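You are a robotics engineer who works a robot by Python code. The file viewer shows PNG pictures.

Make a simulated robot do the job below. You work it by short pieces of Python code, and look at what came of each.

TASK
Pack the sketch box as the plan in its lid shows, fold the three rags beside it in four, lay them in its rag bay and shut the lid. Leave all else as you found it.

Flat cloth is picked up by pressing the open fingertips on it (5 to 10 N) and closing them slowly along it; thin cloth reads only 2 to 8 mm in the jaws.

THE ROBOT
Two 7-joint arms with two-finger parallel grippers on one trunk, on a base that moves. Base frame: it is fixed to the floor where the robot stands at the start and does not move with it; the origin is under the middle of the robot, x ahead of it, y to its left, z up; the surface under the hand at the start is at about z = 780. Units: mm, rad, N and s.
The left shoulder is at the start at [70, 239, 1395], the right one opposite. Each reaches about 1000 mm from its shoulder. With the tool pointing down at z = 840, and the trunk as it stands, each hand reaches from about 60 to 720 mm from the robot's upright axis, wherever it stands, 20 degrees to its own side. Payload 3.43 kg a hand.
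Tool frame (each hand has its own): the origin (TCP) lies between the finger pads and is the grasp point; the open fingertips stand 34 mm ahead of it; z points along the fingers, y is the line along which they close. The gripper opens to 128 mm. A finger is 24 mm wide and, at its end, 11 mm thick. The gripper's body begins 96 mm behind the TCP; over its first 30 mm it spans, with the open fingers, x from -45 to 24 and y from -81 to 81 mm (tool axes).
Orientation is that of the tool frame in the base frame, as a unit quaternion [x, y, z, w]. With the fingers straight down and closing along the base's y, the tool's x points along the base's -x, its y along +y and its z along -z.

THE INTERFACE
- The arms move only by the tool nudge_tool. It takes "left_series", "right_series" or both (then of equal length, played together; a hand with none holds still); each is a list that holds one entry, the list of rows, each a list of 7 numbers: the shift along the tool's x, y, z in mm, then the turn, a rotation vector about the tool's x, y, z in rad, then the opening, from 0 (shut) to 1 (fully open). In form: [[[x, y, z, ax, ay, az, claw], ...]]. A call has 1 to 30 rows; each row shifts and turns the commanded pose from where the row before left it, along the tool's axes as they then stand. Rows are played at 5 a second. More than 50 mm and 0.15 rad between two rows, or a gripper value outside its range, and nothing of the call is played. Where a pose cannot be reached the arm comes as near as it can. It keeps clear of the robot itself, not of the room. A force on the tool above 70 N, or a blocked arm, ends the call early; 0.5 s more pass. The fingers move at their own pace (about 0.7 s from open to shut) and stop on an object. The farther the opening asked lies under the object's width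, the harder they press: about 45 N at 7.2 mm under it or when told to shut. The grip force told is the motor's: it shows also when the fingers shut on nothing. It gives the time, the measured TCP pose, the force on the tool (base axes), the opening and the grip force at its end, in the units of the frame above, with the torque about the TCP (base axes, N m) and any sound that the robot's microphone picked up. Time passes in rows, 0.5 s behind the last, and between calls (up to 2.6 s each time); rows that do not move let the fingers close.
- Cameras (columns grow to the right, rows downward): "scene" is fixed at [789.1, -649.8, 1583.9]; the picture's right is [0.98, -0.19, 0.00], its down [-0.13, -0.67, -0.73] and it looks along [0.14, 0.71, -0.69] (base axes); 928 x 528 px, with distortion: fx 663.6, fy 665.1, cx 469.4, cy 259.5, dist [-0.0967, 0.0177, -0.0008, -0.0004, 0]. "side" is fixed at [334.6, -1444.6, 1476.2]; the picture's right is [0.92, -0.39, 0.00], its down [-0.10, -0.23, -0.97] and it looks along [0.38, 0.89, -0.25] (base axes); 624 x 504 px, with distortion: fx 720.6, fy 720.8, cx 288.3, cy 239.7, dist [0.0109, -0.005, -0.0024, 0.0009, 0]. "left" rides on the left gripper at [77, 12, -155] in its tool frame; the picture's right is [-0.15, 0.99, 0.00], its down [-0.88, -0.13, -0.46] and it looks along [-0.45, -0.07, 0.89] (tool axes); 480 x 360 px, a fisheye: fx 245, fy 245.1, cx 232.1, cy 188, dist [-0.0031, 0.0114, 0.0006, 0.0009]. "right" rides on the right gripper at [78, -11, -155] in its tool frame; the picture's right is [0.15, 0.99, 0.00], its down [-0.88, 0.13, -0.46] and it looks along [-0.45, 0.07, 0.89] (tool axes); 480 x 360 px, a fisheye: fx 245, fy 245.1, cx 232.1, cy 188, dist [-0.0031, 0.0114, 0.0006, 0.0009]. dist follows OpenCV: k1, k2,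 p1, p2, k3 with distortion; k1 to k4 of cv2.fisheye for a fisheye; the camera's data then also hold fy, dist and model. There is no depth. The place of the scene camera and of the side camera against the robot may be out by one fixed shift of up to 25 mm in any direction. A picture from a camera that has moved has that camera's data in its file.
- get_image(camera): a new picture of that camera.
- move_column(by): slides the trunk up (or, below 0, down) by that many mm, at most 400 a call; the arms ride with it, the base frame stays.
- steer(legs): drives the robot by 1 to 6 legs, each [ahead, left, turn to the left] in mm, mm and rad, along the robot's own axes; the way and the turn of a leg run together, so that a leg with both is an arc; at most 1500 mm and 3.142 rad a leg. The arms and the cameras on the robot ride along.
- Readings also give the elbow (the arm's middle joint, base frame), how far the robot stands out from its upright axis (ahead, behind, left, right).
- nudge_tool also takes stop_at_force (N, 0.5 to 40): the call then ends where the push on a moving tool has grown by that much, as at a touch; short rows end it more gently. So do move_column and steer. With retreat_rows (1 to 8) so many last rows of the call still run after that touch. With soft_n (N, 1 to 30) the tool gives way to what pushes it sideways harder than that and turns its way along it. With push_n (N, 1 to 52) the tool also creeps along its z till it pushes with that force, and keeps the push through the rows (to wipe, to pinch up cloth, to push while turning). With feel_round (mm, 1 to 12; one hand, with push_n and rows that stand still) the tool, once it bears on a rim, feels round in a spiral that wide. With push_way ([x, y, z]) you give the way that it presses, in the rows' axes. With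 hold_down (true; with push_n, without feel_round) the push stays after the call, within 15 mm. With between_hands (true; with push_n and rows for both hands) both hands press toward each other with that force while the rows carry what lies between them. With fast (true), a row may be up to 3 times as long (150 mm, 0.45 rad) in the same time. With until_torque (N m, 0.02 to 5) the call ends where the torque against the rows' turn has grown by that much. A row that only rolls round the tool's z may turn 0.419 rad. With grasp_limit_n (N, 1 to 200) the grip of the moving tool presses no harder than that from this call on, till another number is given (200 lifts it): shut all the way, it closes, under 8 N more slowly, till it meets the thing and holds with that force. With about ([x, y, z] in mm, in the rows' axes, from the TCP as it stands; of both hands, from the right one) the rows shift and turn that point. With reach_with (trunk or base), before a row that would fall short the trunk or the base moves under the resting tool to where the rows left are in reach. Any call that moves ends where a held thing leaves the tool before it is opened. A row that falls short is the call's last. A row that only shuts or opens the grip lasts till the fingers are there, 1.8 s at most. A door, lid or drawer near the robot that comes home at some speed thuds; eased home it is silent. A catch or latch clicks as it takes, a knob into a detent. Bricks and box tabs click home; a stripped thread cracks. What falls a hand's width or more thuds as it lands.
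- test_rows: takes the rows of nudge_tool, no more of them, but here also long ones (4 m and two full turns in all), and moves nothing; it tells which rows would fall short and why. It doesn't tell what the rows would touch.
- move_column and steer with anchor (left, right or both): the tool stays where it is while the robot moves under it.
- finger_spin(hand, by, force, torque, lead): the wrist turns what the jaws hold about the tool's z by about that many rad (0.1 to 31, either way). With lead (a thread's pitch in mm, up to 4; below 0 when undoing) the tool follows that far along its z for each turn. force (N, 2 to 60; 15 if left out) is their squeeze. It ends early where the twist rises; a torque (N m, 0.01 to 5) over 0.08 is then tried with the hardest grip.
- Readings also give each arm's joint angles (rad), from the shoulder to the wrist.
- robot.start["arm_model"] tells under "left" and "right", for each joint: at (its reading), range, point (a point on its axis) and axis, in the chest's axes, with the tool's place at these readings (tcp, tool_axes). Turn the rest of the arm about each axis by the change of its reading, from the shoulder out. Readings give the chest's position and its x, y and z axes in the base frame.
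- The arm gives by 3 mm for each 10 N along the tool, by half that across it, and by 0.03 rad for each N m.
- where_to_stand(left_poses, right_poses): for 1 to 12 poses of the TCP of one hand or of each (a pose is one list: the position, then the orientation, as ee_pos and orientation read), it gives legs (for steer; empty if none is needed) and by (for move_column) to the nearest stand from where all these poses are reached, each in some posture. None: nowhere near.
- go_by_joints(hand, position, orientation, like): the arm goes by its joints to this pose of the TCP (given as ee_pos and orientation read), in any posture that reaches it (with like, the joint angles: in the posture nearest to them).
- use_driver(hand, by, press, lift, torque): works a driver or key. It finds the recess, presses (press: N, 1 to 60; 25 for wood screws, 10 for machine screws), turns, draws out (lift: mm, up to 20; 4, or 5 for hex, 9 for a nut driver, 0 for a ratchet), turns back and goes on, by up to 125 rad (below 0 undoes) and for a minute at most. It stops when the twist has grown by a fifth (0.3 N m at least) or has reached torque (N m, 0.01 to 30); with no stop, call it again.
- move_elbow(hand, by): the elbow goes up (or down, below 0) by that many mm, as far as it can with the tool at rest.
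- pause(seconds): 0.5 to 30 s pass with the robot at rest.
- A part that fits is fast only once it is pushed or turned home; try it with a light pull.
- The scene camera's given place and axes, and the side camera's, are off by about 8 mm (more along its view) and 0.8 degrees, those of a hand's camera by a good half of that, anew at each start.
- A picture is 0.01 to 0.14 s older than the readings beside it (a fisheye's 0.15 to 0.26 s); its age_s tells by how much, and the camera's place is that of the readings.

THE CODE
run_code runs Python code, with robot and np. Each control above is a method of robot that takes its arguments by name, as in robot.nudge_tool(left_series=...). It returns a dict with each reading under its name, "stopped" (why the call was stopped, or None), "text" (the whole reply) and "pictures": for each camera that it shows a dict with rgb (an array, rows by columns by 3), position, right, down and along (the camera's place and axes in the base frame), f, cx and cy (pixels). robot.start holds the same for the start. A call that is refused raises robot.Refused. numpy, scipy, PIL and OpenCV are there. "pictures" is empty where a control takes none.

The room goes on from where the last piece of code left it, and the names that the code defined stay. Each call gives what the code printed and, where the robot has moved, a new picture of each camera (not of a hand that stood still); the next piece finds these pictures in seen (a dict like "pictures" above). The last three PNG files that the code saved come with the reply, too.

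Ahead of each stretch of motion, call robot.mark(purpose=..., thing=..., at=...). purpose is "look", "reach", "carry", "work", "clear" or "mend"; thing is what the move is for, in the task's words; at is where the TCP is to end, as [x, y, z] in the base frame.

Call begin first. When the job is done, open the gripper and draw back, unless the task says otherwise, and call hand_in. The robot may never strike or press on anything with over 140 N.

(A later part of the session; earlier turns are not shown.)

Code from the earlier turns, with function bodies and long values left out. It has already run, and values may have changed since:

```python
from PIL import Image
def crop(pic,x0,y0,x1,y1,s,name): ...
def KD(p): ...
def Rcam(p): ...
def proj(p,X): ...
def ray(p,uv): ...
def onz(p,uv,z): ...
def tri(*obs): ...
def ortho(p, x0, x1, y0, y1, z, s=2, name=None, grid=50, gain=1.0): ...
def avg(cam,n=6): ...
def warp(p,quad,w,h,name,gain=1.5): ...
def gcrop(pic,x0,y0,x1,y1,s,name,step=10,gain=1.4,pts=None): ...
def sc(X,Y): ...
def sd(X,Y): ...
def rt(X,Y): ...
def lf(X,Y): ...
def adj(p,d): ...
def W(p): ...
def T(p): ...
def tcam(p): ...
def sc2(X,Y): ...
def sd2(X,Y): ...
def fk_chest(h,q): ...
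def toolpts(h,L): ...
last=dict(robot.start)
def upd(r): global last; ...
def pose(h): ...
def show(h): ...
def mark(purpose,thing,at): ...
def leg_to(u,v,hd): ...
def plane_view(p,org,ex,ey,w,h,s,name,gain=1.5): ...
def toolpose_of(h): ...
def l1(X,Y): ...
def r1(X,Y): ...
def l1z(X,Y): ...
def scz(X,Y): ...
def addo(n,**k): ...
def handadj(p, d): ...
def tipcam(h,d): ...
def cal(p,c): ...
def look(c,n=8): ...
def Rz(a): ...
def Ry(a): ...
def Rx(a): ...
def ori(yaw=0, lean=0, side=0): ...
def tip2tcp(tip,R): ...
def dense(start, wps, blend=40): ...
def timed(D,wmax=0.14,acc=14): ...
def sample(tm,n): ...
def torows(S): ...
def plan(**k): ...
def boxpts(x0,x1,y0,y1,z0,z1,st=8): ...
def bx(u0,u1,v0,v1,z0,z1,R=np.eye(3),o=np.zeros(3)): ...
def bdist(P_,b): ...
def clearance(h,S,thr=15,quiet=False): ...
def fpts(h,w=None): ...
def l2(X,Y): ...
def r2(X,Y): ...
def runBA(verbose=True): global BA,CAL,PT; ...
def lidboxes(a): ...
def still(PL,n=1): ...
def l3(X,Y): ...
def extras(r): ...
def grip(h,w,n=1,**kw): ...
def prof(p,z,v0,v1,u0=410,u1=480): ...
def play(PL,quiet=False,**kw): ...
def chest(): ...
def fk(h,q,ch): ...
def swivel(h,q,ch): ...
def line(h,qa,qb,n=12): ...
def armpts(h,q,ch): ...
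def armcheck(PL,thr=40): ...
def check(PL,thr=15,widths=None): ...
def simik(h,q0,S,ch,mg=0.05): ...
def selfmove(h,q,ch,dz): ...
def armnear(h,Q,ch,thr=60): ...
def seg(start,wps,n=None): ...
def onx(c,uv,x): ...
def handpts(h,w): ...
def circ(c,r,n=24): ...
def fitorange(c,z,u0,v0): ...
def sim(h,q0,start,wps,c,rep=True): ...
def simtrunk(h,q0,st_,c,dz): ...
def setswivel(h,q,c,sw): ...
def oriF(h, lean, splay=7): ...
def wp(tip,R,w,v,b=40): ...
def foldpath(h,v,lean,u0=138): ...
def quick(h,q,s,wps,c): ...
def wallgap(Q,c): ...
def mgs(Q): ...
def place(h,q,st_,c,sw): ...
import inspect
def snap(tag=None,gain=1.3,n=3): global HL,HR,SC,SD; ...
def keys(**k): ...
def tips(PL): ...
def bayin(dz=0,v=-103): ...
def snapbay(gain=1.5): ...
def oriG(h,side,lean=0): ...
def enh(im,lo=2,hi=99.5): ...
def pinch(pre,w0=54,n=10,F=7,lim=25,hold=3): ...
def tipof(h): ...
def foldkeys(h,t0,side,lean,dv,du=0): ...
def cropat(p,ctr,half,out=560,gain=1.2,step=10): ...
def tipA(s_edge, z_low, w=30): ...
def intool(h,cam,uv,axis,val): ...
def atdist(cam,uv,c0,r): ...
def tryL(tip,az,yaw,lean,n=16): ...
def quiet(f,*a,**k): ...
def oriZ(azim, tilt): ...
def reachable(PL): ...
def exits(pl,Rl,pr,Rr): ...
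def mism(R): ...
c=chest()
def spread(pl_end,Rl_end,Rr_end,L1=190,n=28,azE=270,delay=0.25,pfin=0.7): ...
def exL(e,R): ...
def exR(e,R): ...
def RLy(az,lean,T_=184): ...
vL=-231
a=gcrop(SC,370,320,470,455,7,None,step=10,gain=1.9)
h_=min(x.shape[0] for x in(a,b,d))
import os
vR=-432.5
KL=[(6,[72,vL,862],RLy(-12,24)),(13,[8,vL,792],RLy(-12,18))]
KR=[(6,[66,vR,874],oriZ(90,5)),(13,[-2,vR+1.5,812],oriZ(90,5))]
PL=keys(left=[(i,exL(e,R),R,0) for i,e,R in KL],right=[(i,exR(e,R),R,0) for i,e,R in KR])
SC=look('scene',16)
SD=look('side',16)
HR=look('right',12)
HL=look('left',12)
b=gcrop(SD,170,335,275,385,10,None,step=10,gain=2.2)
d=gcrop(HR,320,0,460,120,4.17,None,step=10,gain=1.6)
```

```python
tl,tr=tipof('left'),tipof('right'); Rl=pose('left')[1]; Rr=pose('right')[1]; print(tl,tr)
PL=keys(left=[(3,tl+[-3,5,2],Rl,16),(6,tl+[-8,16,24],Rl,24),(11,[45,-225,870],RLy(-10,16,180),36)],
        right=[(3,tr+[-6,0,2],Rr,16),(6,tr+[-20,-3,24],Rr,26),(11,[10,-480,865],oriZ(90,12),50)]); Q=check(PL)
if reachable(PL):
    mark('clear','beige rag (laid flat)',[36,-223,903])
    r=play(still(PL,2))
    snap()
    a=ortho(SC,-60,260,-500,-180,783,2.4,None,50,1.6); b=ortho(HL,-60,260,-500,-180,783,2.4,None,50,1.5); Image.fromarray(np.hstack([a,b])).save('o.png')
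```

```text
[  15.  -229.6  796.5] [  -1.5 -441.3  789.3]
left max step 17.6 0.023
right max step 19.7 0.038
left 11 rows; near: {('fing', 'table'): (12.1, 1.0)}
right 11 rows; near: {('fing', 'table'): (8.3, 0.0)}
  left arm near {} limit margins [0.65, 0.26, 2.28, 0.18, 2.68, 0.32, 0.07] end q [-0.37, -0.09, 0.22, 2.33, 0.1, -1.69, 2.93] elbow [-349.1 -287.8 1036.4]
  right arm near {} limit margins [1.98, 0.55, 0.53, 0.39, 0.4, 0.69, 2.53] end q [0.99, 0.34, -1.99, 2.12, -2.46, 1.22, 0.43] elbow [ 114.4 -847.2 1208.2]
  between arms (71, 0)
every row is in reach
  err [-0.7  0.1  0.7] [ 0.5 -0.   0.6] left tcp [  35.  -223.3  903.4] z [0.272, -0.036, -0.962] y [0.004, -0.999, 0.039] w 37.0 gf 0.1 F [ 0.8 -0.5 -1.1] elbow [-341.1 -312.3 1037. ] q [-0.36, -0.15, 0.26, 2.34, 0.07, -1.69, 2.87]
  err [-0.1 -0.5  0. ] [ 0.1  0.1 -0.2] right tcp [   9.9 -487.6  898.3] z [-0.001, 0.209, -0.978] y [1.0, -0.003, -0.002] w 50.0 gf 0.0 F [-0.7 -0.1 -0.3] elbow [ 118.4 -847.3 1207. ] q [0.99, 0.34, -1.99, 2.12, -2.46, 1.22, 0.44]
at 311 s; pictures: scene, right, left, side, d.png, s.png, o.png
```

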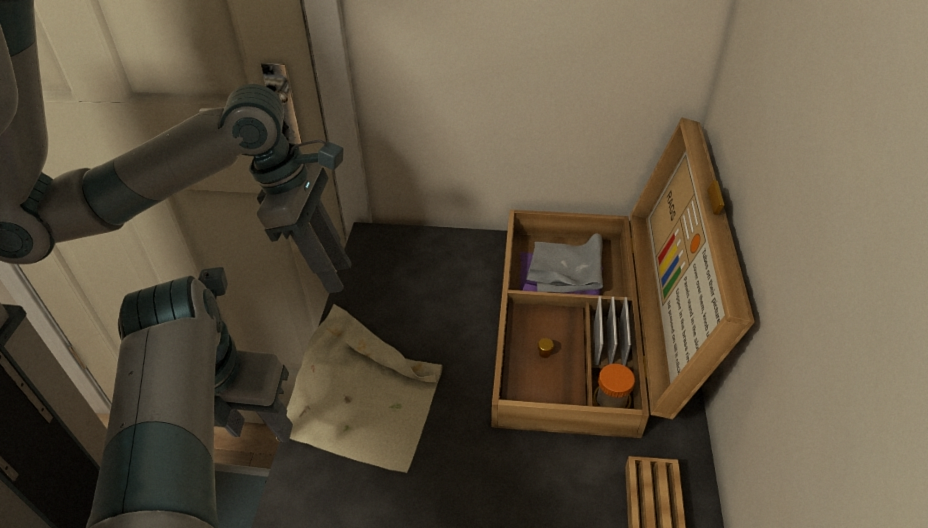

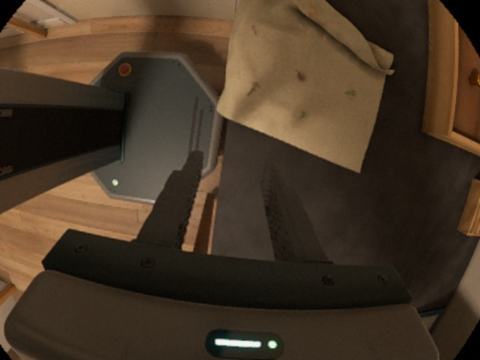

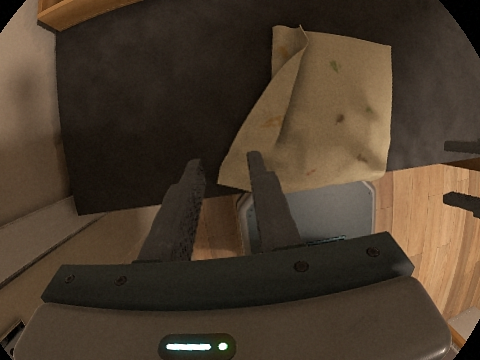

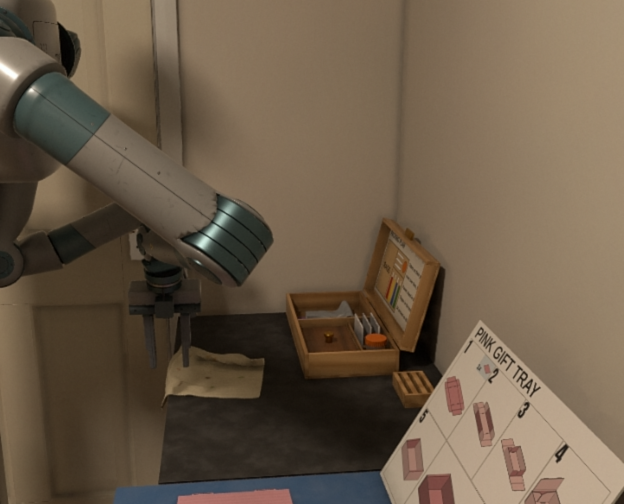

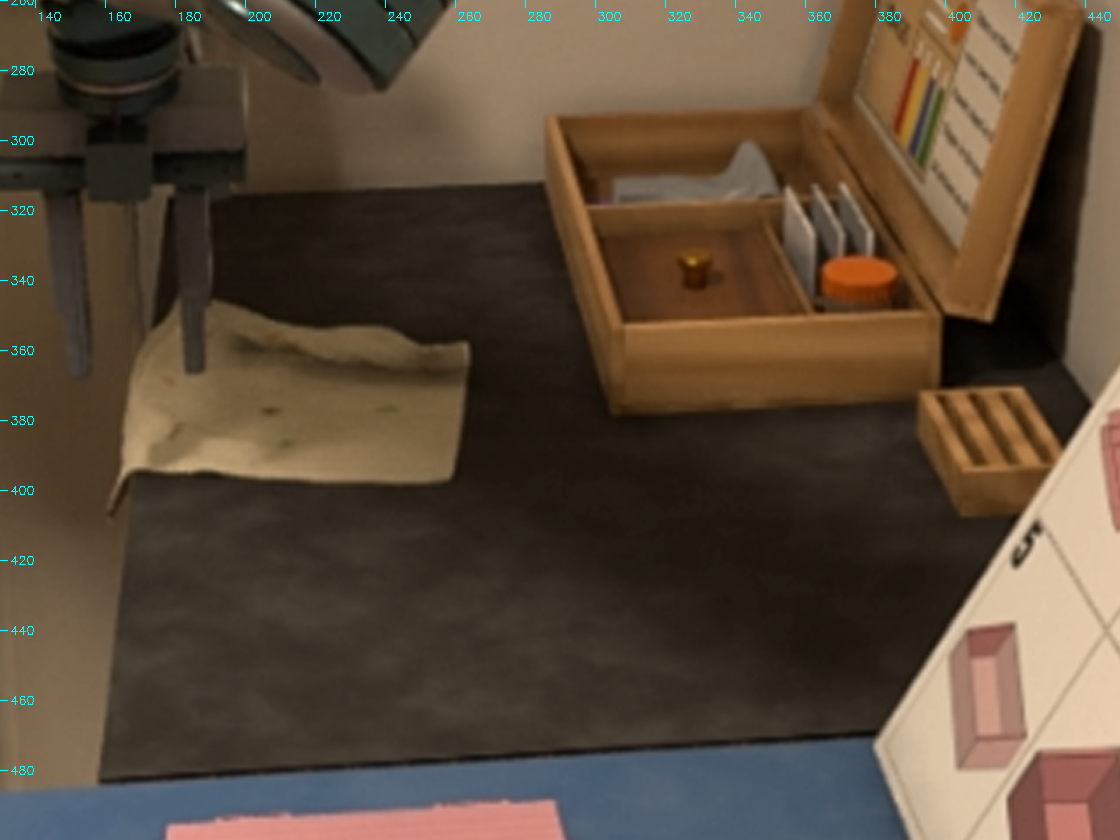

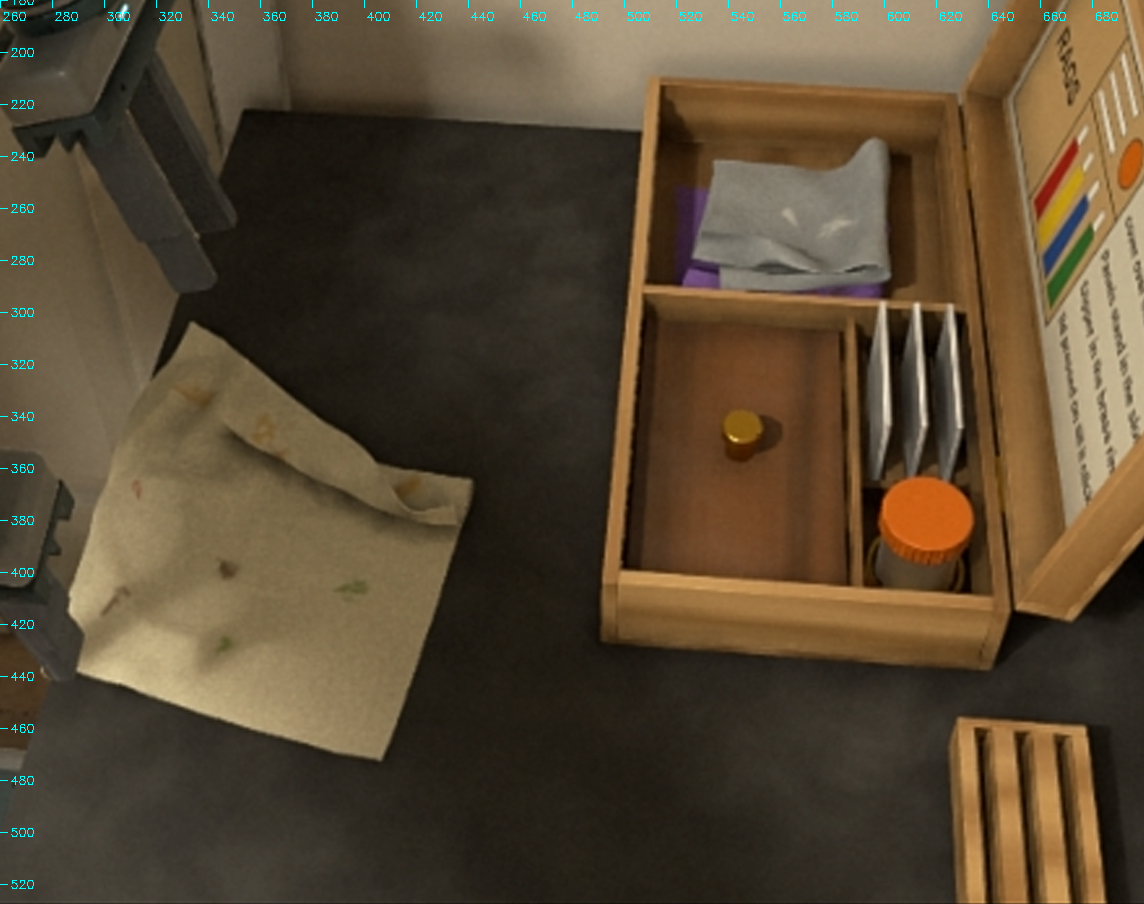

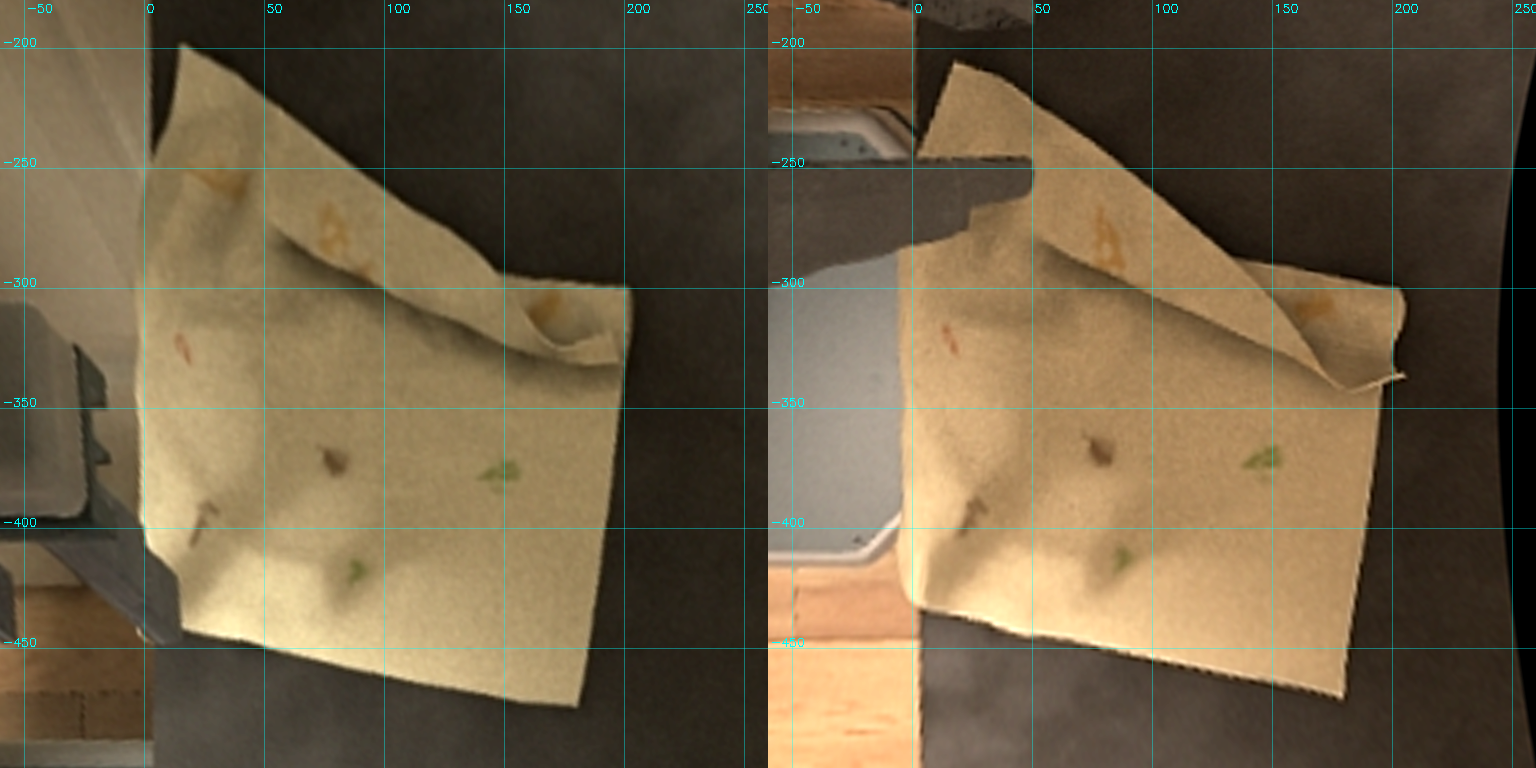

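```python
SC=look('scene',10); SD=look('side',10); HR=look('right',8); HL=look('left',8)
a=gcrop(HL,265,15,325,65,10,None,step=10,gain=1.7); b=gcrop(HR,350,35,410,85,10,None,step=10,gain=1.6); d=gcrop(SC,395,350,455,400,10,None,step=10,gain=1.7)
Image.fromarray(np.hstack([a,b,d])).save('a.png')
print(tri((HL,(300.5,25)),(HR,(394.5,71.5)),(SC,(435.7,372.5))))
```

```text
(array([ 197.7, -331.4,  801.3]), [array([ 0.2, -1.7]), array([-0.2, -2.1]), array([-0.8,  1.7])])
at 311 s; pictures: a.png
```

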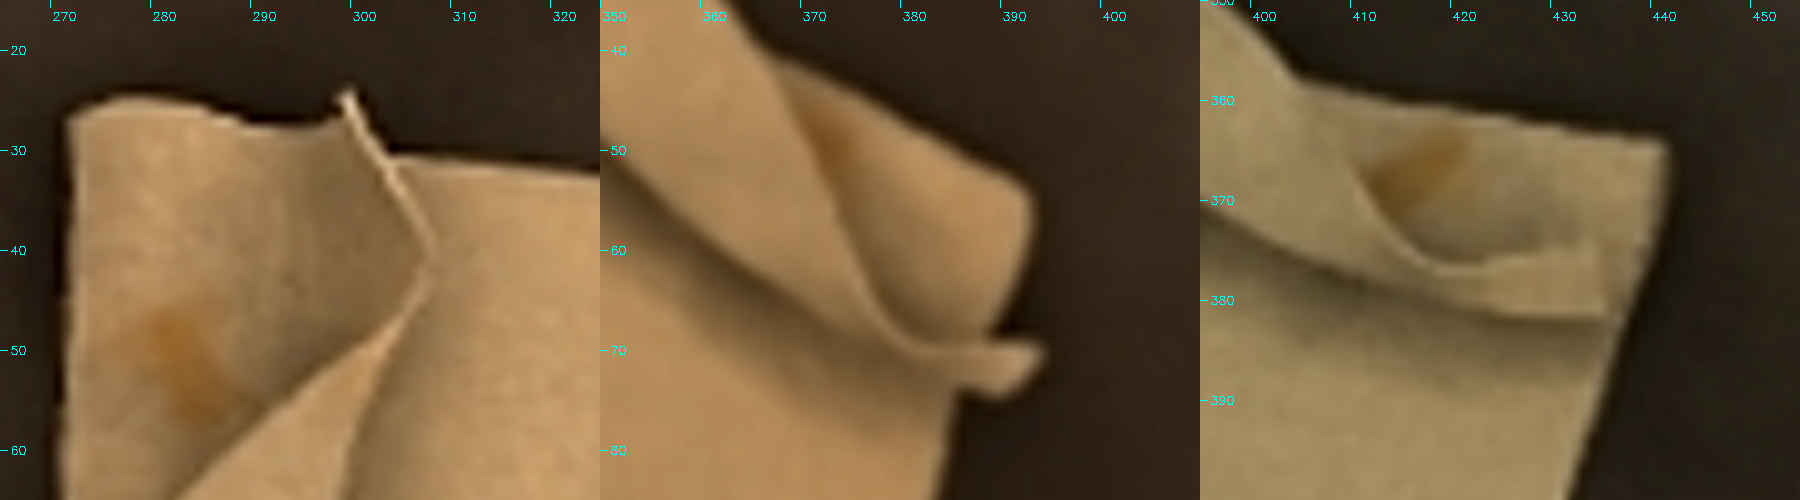

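```python
RY=RLy(0,8,178)
PL=keys(left=[(7,[160,-315,850],RLy(-3,11,178),26),(10,[189,-332,818],RY,22),(14,[190,-333,787],RY,22)],
        right=[(9,[75,-525,862],oriZ(86,16),54)]); Q=check(PL)
if reachable(PL):
    mark('reach','beige rag (pleat corner)',tip2tcp([190,-333,787],RY))
    r=play(still(PL,1))
    SC=look('scene',6); HL=look('left',6); HR=look('right',6)
    a=gcrop(HL,170,110,290,220,5,None,step=10,gain=1.7); b=gcrop(HR,270,0,390,110,5,None,step=10,gain=1.6); d=gcrop(SC,370,310,490,420,5,None,step=10,gain=1.7)
    Image.fromarray(np.hstack([a,b,d])).save('a.png')
```

```text
left max step 28.9 0.022
right max step 13.2 0.016
left 14 rows; near: {('fing', 'table'): (5.2, 14.0)}
right 14 rows; near: {}
  left arm near {} limit margins [0.79, 0.11, 2.31, 0.18, 2.59, 0.27, 0.05] end q [0.01, -0.29, 0.11, 1.75, -0.27, -1.58, 2.95] elbow [-187.2 -375.2 1035.2]
  right arm near {} limit margins [1.92, 0.74, 0.57, 0.39, 0.4, 0.79, 2.57] end q [1.04, 0.5, -1.97, 2.07, -2.42, 1.02, 0.32] elbow [ 107.3 -913.  1239.9]
  between arms (76, 11)
left hand would fall short: row 6, 7, 8, 9, 10, 11, 12, 13, 14 (row 6: the arm would meet the robot's body; short by 11.0 mm and 0.0 rad; another posture of the arm reaches the last pose; with reach_with the robot looks for a place from which the rows are in reach)
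at 311 s; pictures: scene, side
```

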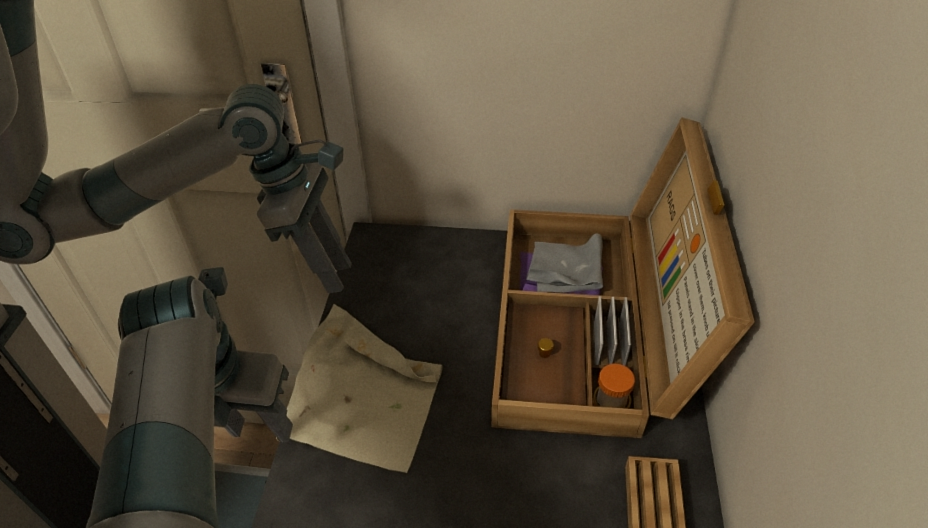

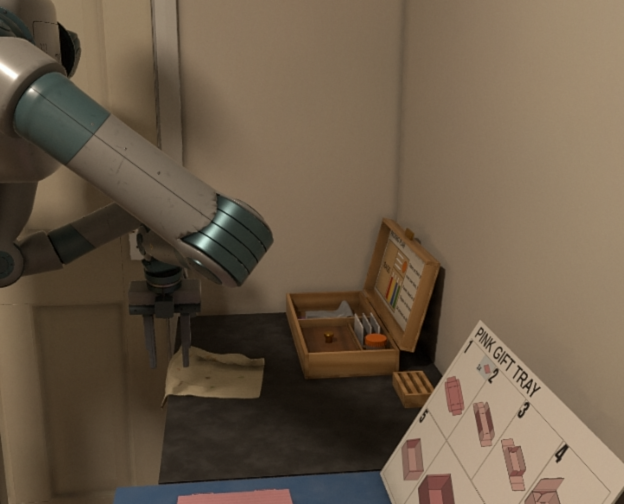

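```python
RY=RLy(0,8,160)
PL=keys(left=[(7,[160,-315,850],RLy(-3,11,165),28),(10,[189,-331,818],RY,26),(14,[190,-332,787],RY,26)],
        right=[(9,[75,-525,862],oriZ(86,16),54)]); Q=check(PL)
if reachable(PL):
    mark('reach','beige rag (pleat corner)',tip2tcp([190,-332,787],RY))
    r=play(still(PL,1))
    SC=look('scene',6); HL=look('left',6); HR=look('right',6)
    a=gcrop(HL,170,110,290,220,5,None,step=10,gain=1.7); b=gcrop(HR,270,0,390,110,5,None,step=10,gain=1.6); d=gcrop(SC,370,310,490,420,5,None,step=10,gain=1.7)
    Image.fromarray(np.hstack([a,b,d])).save('a.png')
```

```text
left max step 28.9 0.055
right max step 13.2 0.016
left 14 rows; near: {('fing', 'table'): (4.3, 14.0)}
right 14 rows; near: {}
  left arm near {} limit margins [0.79, 0.23, 2.31, 0.18, 2.7, 0.25, 0.13] end q [0.0, -0.15, -0.04, 1.75, -0.16, -1.62, 2.81] elbow [-188.8 -320.9 1022.9]
  right arm near {} limit margins [1.92, 0.74, 0.57, 0.39, 0.4, 0.79, 2.57] end q [1.04, 0.5, -1.97, 2.07, -2.42, 1.02, 0.32] elbow [ 107.3 -913.  1239.9]
  between arms (94, 10)
every row is in reach
  err [-0.  -1.7  0. ] [ 0.1  0.1 -0.4] left tcp [ 185.3 -333.7  820.7] z [0.138, -0.0, -0.99] y [-0.345, -0.937, -0.048] w 28.1 gf 0.1 F [ 0.9 -0.3 -0.2] elbow [-186.7 -324.7 1023. ] q [0.0, -0.16, -0.04, 1.76, -0.16, -1.62, 2.79]
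  err [ 0.4 -0.5  0.6] [-0.2 -0.1  0.2] right tcp [  74.7 -534.8  895.3] z [0.021, 0.272, -0.962] y [0.998, -0.067, 0.003] w 53.0 gf 0.1 F [-0.7 -0.1  0.5] elbow [ 109.5 -913.8 1238. ] q [1.04, 0.5, -1.97, 2.07, -2.42, 1.03, 0.31]
at 314 s; pictures: scene, right, left, side, a.png
```

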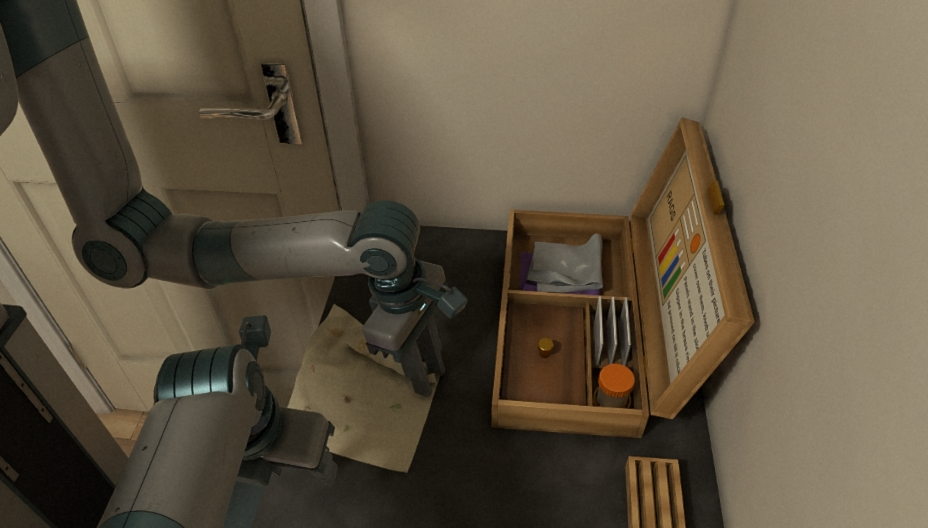

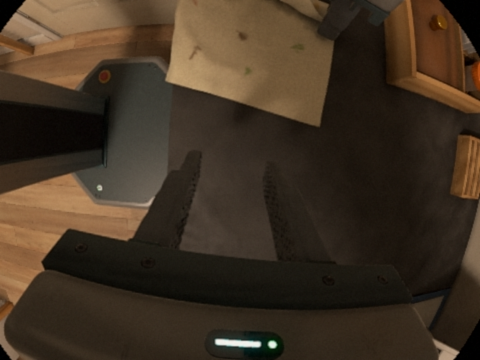

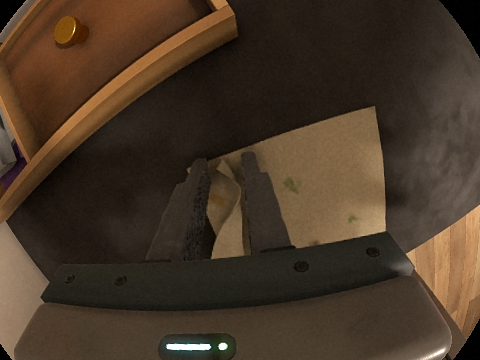

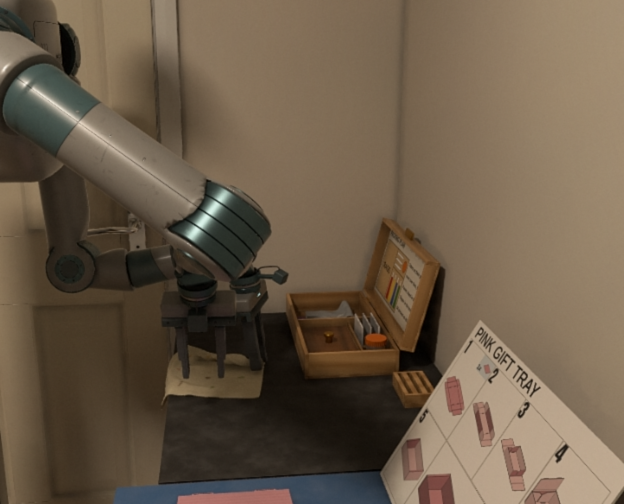

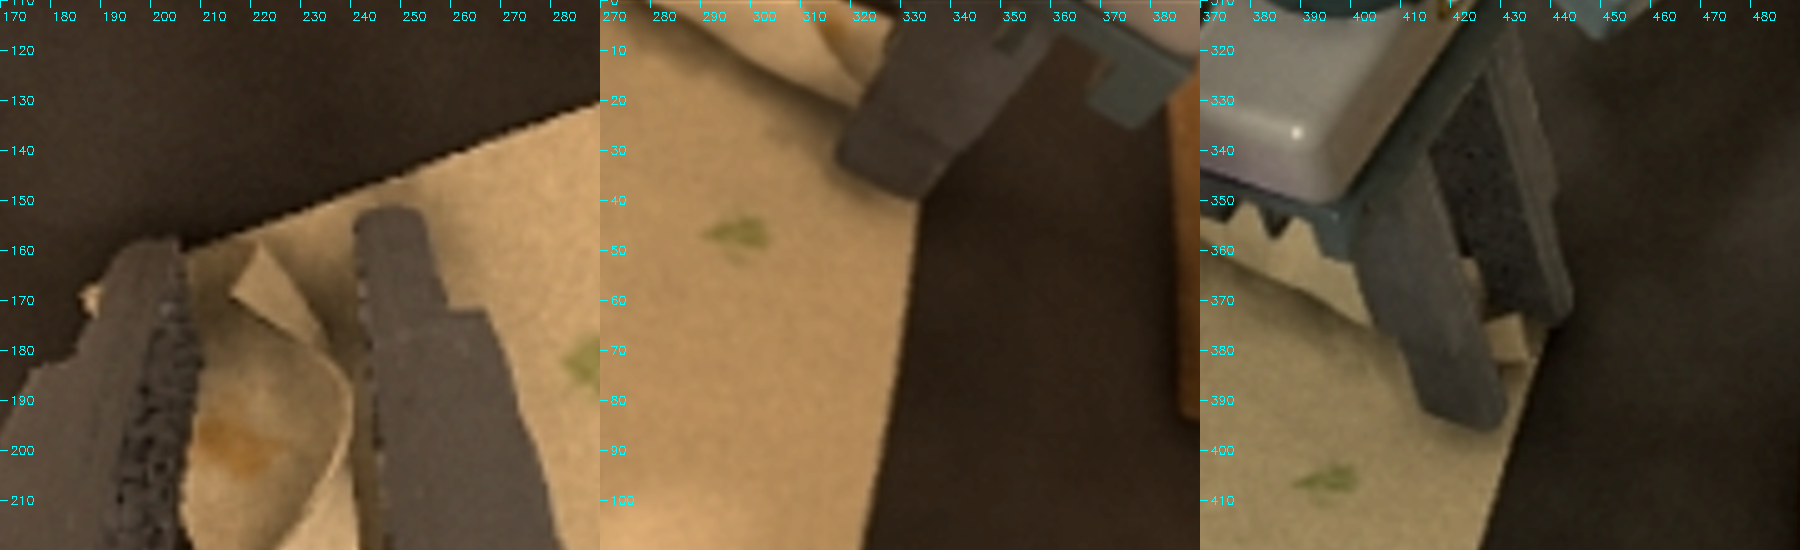

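```python
t0=tipof('left')
PL=keys(left=[(4,t0+[0,1,1],RY,0)]); r=play(still(PL,2),grasp_limit_n=25)
w=last['left_gripper_width']; print(w)
if w>1.0:
    PL=keys(left=[(3,[194,-315,806],RY,0),(7,[207,-272,806],RLy(0,8,165),0),(12,[238,-236,795],RLy(0,8,168),0)]); Q=check(PL)
    if reachable(PL):
        mark('work','beige rag (smooth out the pleat)',tip2tcp([238,-236,795],RY))
        r=play(still(PL,2))
snap()
a=ortho(SC,-40,300,-500,-140,783,2.4,'o.png',50,1.6)
```

```text
left max step 0.5 0.003
  err [0.6 0.4 0. ] [ 0.  -0.1  0.2] left tcp [ 185.8 -332.3  821.7] z [0.142, 0.0, -0.99] y [-0.336, -0.941, -0.049] w 1.9 gf 27.2 F [ 0.7 -0.1 -0.1] elbow [-186.7 -321.5 1023. ] q [0.0, -0.15, -0.04, 1.76, -0.16, -1.62, 2.81]
1.9
left max step 12.8 0.029
left 12 rows; near: {('fing', 'table'): (5.9, 0.0)}
  left arm near {} limit margins [1.15, 0.25, 2.44, 0.71, 2.71, 0.32, 0.19] end q [0.12, -0.06, 0.12, 1.67, -0.06, -1.64, 2.81] elbow [-137.7 -276.8 1026.1]
  between arms (95, 0)
every row is in reach
  err [ 0.3  0.3 -0.8] [-0.1 -0.3 -0.2] left tcp [ 233.5 -235.7  827.9] z [0.144, -0.002, -0.99] y [-0.209, -0.978, -0.028] w 1.9 gf 27.5 F [ 0.7 -1.   0.5] elbow [-134.1 -295.  1027. ] q [0.13, -0.11, 0.18, 1.67, -0.1, -1.63, 2.74]
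at 320 s; pictures: scene, left, side, d.png, s.png, o.png
```

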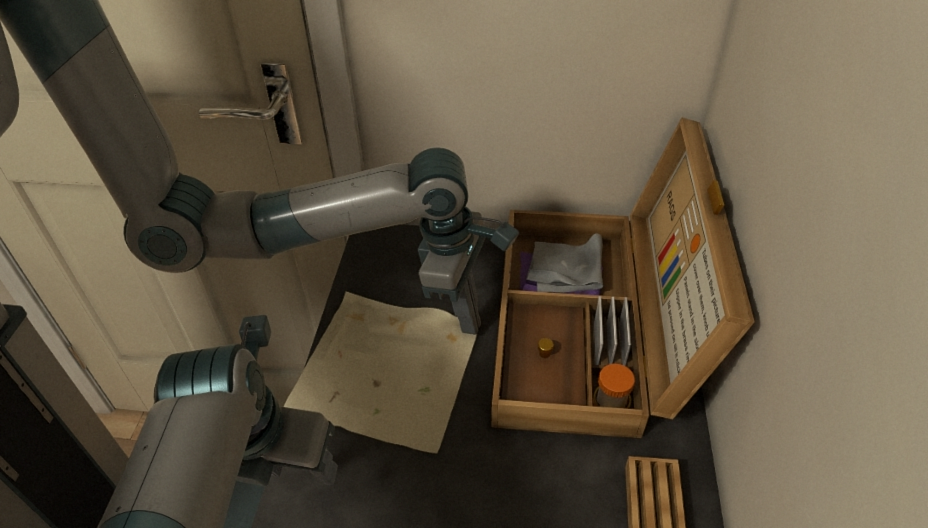

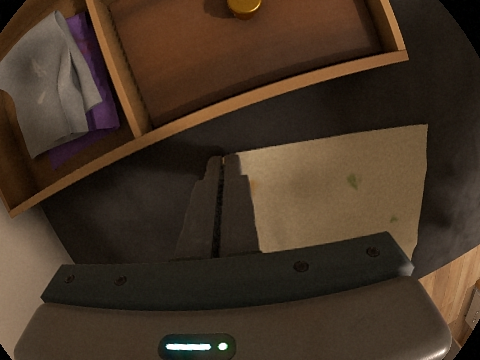

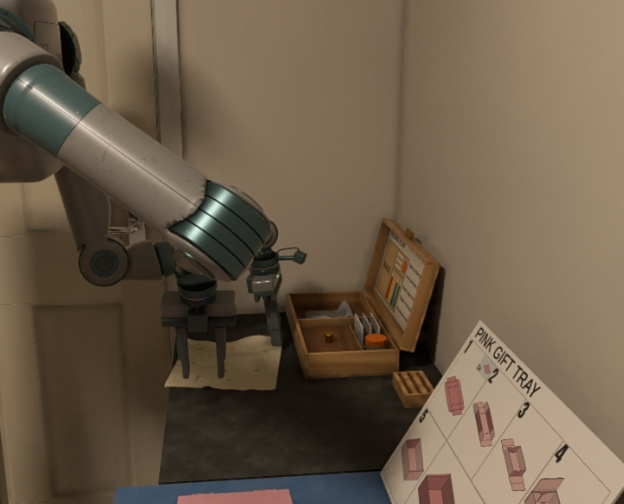

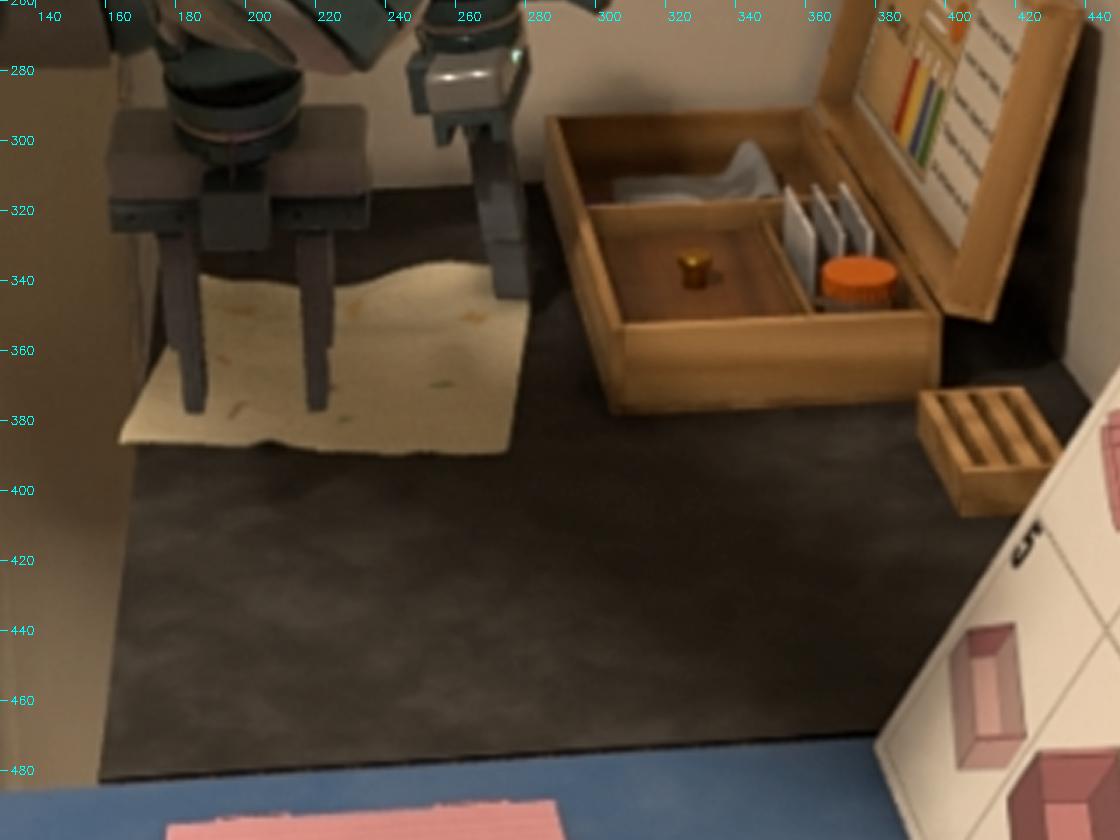

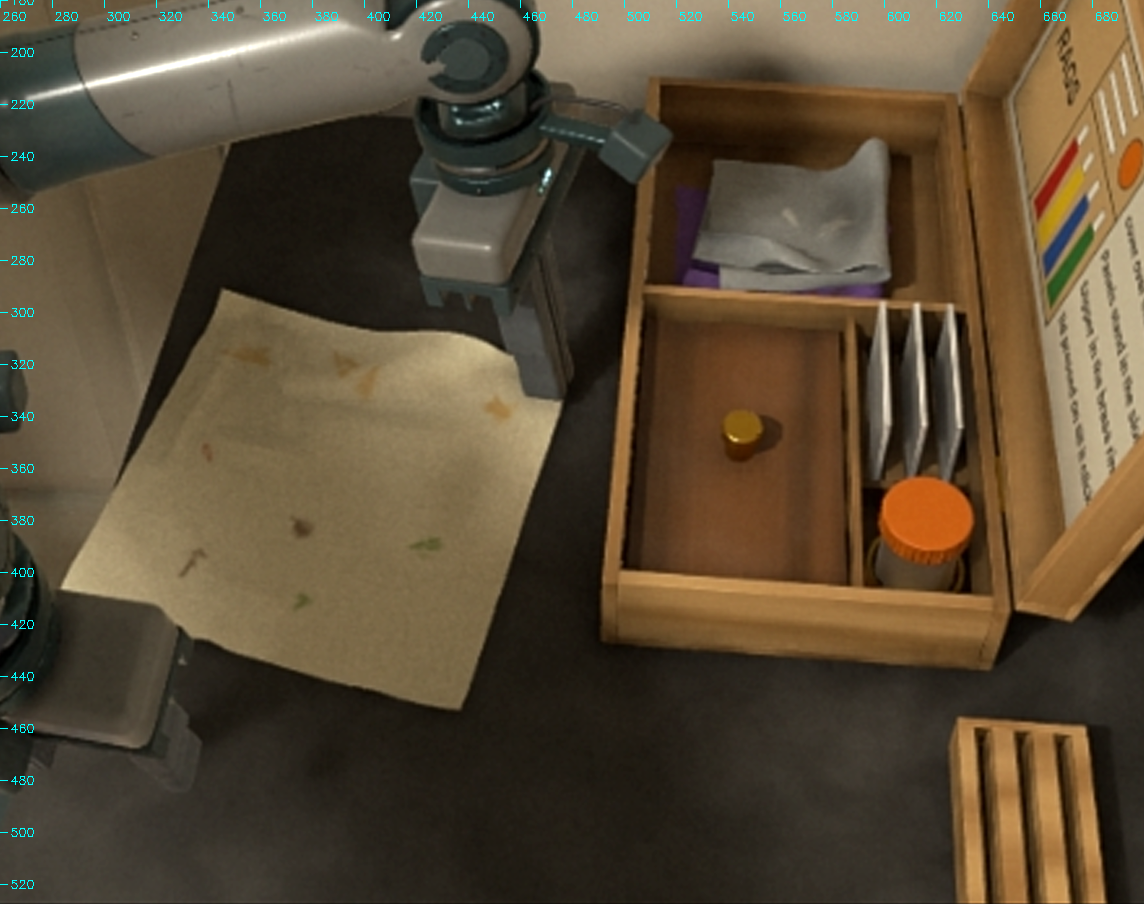

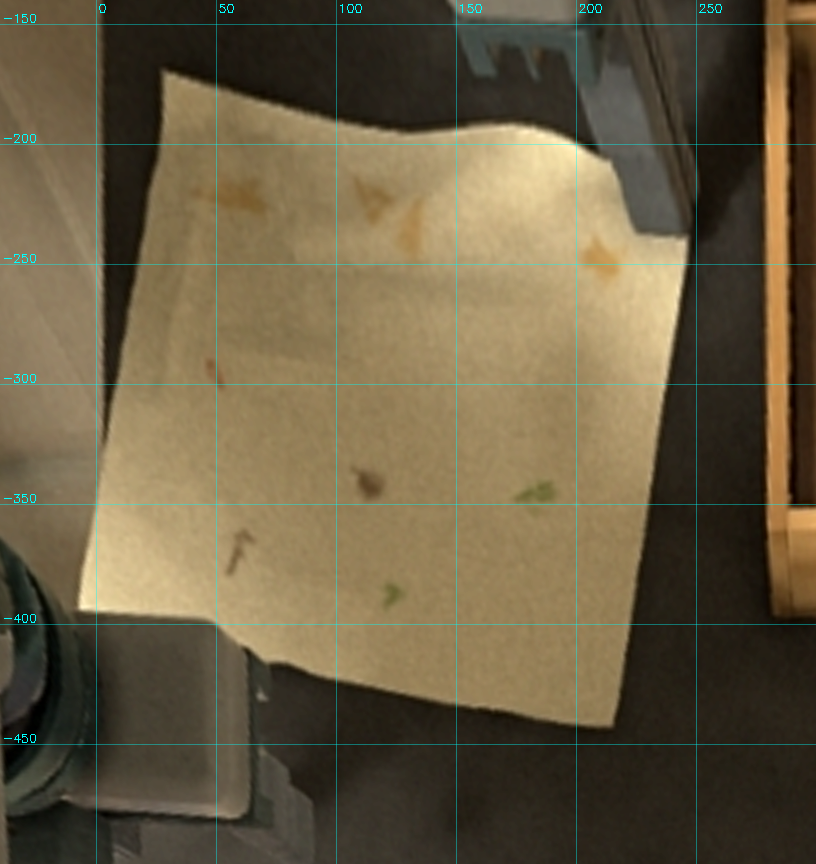

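```python
rot=-9.5; BL=Rz(rot)@oriF('left',0); BR=Rz(rot)@oriF('right',0)
t0=tipof('left'); Rl=pose('left')[1]
PL=keys(left=[(3,t0+[2,6,0],Rl,16),(6,t0+[4,18,22],Rl,26),(10,[205,-205,855],Rz(-3)@ori(140,8,-2),44),(18,[139,-214,822],Rz(rot)@ori(92,1,-7),54),(21,[137.5,-215,800],BL,54)],
        right=[(10,[85,-490,858],oriZ(84,13),54),(18,[105,-405,818],BR,54),(21,[105.5,-403,800],BR,54)]); Q=check(PL); print(wallgap(Q['left'],c))
if reachable(PL):
    mark('reach','beige rag (first fold)',[137.5,-211,817])
    r=play(still(PL,2))
    snap()
    a=ortho(HL,-40,290,-470,-140,781,2.3,None,50,1.4); b=ortho(HR,-40,290,-470,-140,781,2.3,None,50,1.4); Image.fromarray(np.hstack([a,b])).save('o.png')
```

```text
left max step 16.9 0.176
right max step 16.3 0.021
left 21 rows; near: {('fing', 'table'): (12.0, 3.0)}
right 21 rows; near: {}
  left arm near {'handle': (17, 19)} limit margins [1.14, 0.3, 2.37, 0.59, 2.4, 0.17, 0.26] end q [-0.01, 0.33, -0.14, 1.82, 0.46, -1.75, 1.64] elbow [-193.  -120.4 1038.8]
  right arm near {} limit margins [1.93, 0.51, 0.6, 0.44, 0.45, 0.83, 2.61] end q [0.97, 0.1, -1.93, 1.63, -2.28, 1.14, 0.36] elbow [ 124.8 -748.1 1193.2]
  between arms (36, 21)
every row is in reach
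16
Traceback (most recent call last):
  File "code142", line 7, in <module>
    r=play(still(PL,2))
  File "code25", line 6, in play
    r=_play(PL,quiet,**kw)
  File "code21", line 6, in play
    r=upd(robot.nudge_tool(**{h+'_series':[rw[i:i+cs]] for h,rw in rows.items()},**kw))
          ~~~~~~~~~~~~~~~~^^^^^^^^^^^^^^^^^^^^^^^^^^^^^^^^^^^^^^^^^^^^^^^^^^^^^^^^^^^^
Refused: row 9 steps farther than a row can; nothing moved
at 320 s; pictures: scene, side
```

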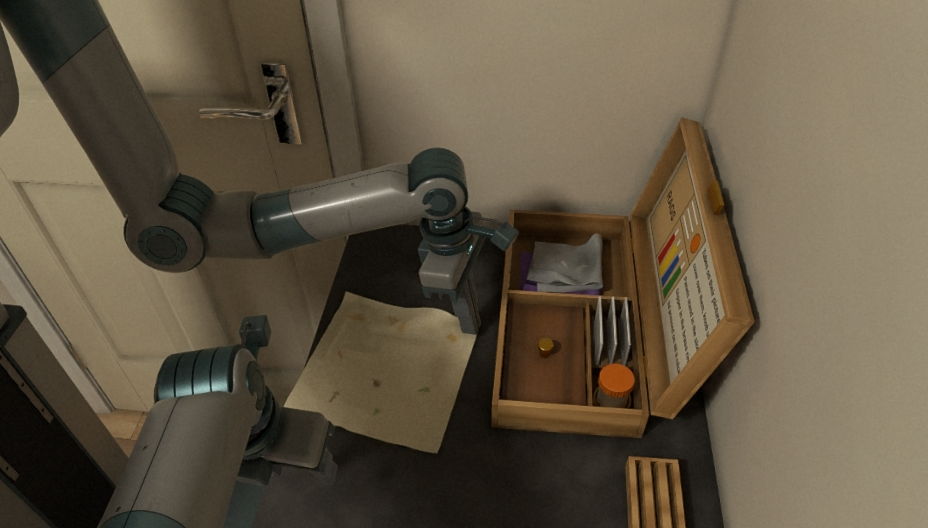

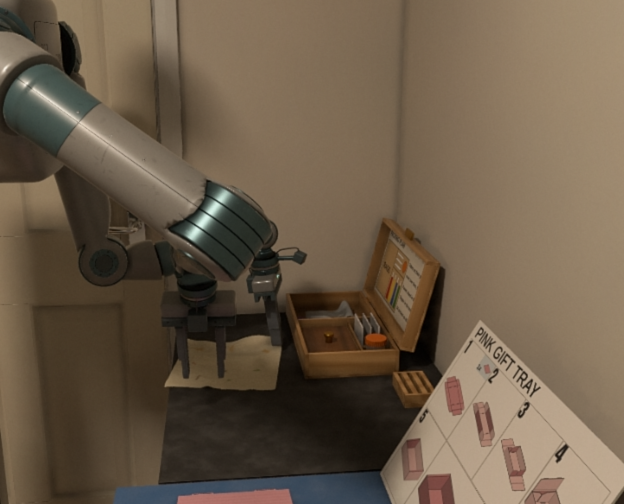

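```python
PL=keys(left=[(3,t0+[2,6,0],Rl,16),(6,t0+[4,18,22],Rl,26),(12,[205,-225,852],Rz(-3)@ori(138,8,-2),44),(21,[150,-240,830],Rz(rot)@ori(92,2,-6),54)]); Q=check(PL); print(wallgap(Q['left'],c))
q1=Q['left'][-1]; print(swivel('left',q1,c))
for sw in (0,-5):
    q2=setswivel('left',q1,c,sw) if len(inspect.signature(setswivel).parameters)==4 else None
    print(sw,q2,fk('left',q2,c)[2][3])
```

```text
left max step 10.5 0.135
left 21 rows; near: {('fing', 'table'): (12.0, 3.0)}
  left arm near {'handle': (32, 21)} limit margins [1.17, 0.3, 2.37, 0.6, 2.45, 0.17, 0.26] end q [0.02, 0.3, -0.17, 1.9, 0.41, -1.81, 1.73] elbow [-182.6 -134.7 1035.2]
  between arms (158, 0)
every row is in reach
31
23.639781234261694
0 [ 0.   0.   0.1  1.9  0.1 -1.9  1.4] [-185.  -249.8 1018.4]
-5 [ 0.  -0.1  0.2  1.9  0.1 -1.9  1.3] [-181.2 -274.4 1019.2]
at 320 s; pictures: scene, side
```

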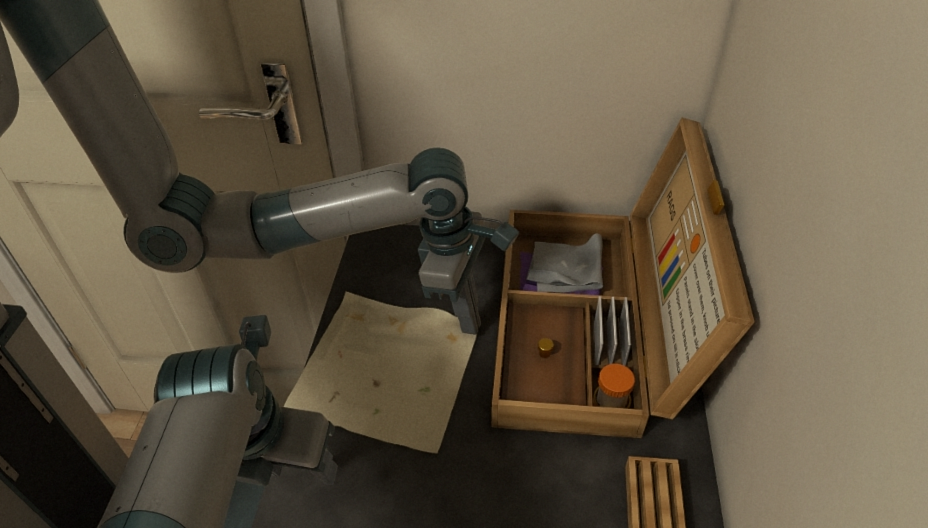

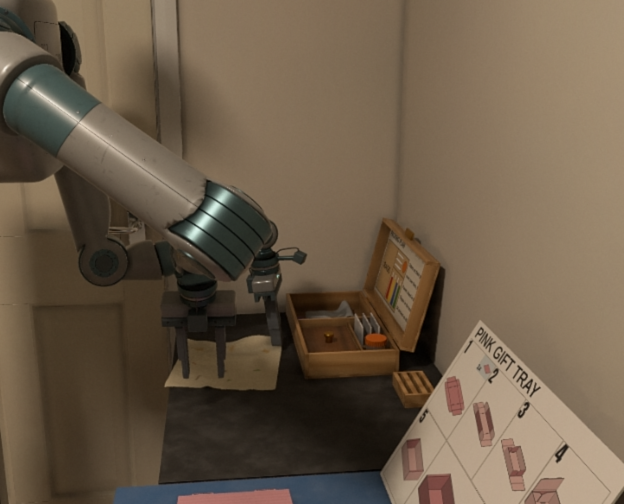

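```python
PL=keys(left=[(3,t0+[2,6,0],Rl,16),(6,t0+[4,18,22],Rl,26),(12,[205,-225,852],Rz(-3)@ori(138,8,-2),44),(21,[148,-236,826],Rz(rot)@ori(92,3,-6),54)],
        right=[(8,[77,-520,862],oriZ(86,16),54),(21,[100,-440,830],Rz(rot)@oriF('right',0,9),54)]); Q=check(PL)
if reachable(PL):
    mark('reach','beige rag (first fold)',[137.5,-211,817])
    r=play(PL)
    r=upd(robot.move_elbow(hand='left',by=-25)); print(r['stopped'],extras(r)); show('left'); print(swivel('left',last['left_joint angles'],chest()))
    snap()
    a=ortho(HL,-40,290,-470,-140,781,2.3,None,50,1.4); b=ortho(HR,-40,290,-470,-140,781,2.3,None,50,1.4); Image.fromarray(np.hstack([a,b])).save('o.png')
```

```text
left max step 10.5 0.135
right max step 10.4 0.018
left 21 rows; near: {('fing', 'table'): (12.0, 3.0)}
right 21 rows; near: {}
  left arm near {'handle': (28, 21)} limit margins [1.15, 0.3, 2.37, 0.6, 2.45, 0.18, 0.26] end q [-0.0, 0.31, -0.16, 1.91, 0.41, -1.78, 1.72] elbow [-190.5 -131.4 1035.5]
  right arm near {} limit margins [1.93, 0.62, 0.6, 0.44, 0.45, 0.85, 2.6] end q [1.0, 0.22, -1.92, 1.81, -2.31, 1.15, 0.4] elbow [ 130.1 -797.8 1208.6]
  between arms (58, 21)
every row is in reach
  err [-0.4 -0.5  0.9] [ 0.1  0.1 -0. ] left tcp [ 146.4 -232.8  860.7] z [0.032, -0.111, -0.993] y [-0.991, 0.126, -0.046] w 55.1 gf 0.1 F [ 0.4 -0.3  0.1] elbow [-189.7 -140.4 1033. ] q [-0.0, 0.28, -0.14, 1.91, 0.39, -1.79, 1.7]
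  err [-0.3  0.8  0.7] [ 0.4 -0.3  0.2] right tcp [  98.9 -444.4  864.3] z [0.03, 0.162, -0.986] y [0.987, -0.162, 0.004] w 53.0 gf 0.2 F [-0.2 -0.6  0.1] elbow [ 131.3 -800.5 1208. ] q [1.0, 0.23, -1.92, 1.81, -2.32, 1.15, 0.4]
None []
left tcp [ 147.4 -232.7  861. ] z [0.031, -0.112, -0.993] y [-0.991, 0.126, -0.045] w 55.1 gf 0.0 F [ 0.8 -0.5 -0.3] elbow [-192.4 -186.3 1023. ] q [-0.01, 0.16, -0.02, 1.91, 0.29, -1.84, 1.55]
13.0281116417935
at 326 s; pictures: scene, right, left, side, d.png, s.png, o.png
```

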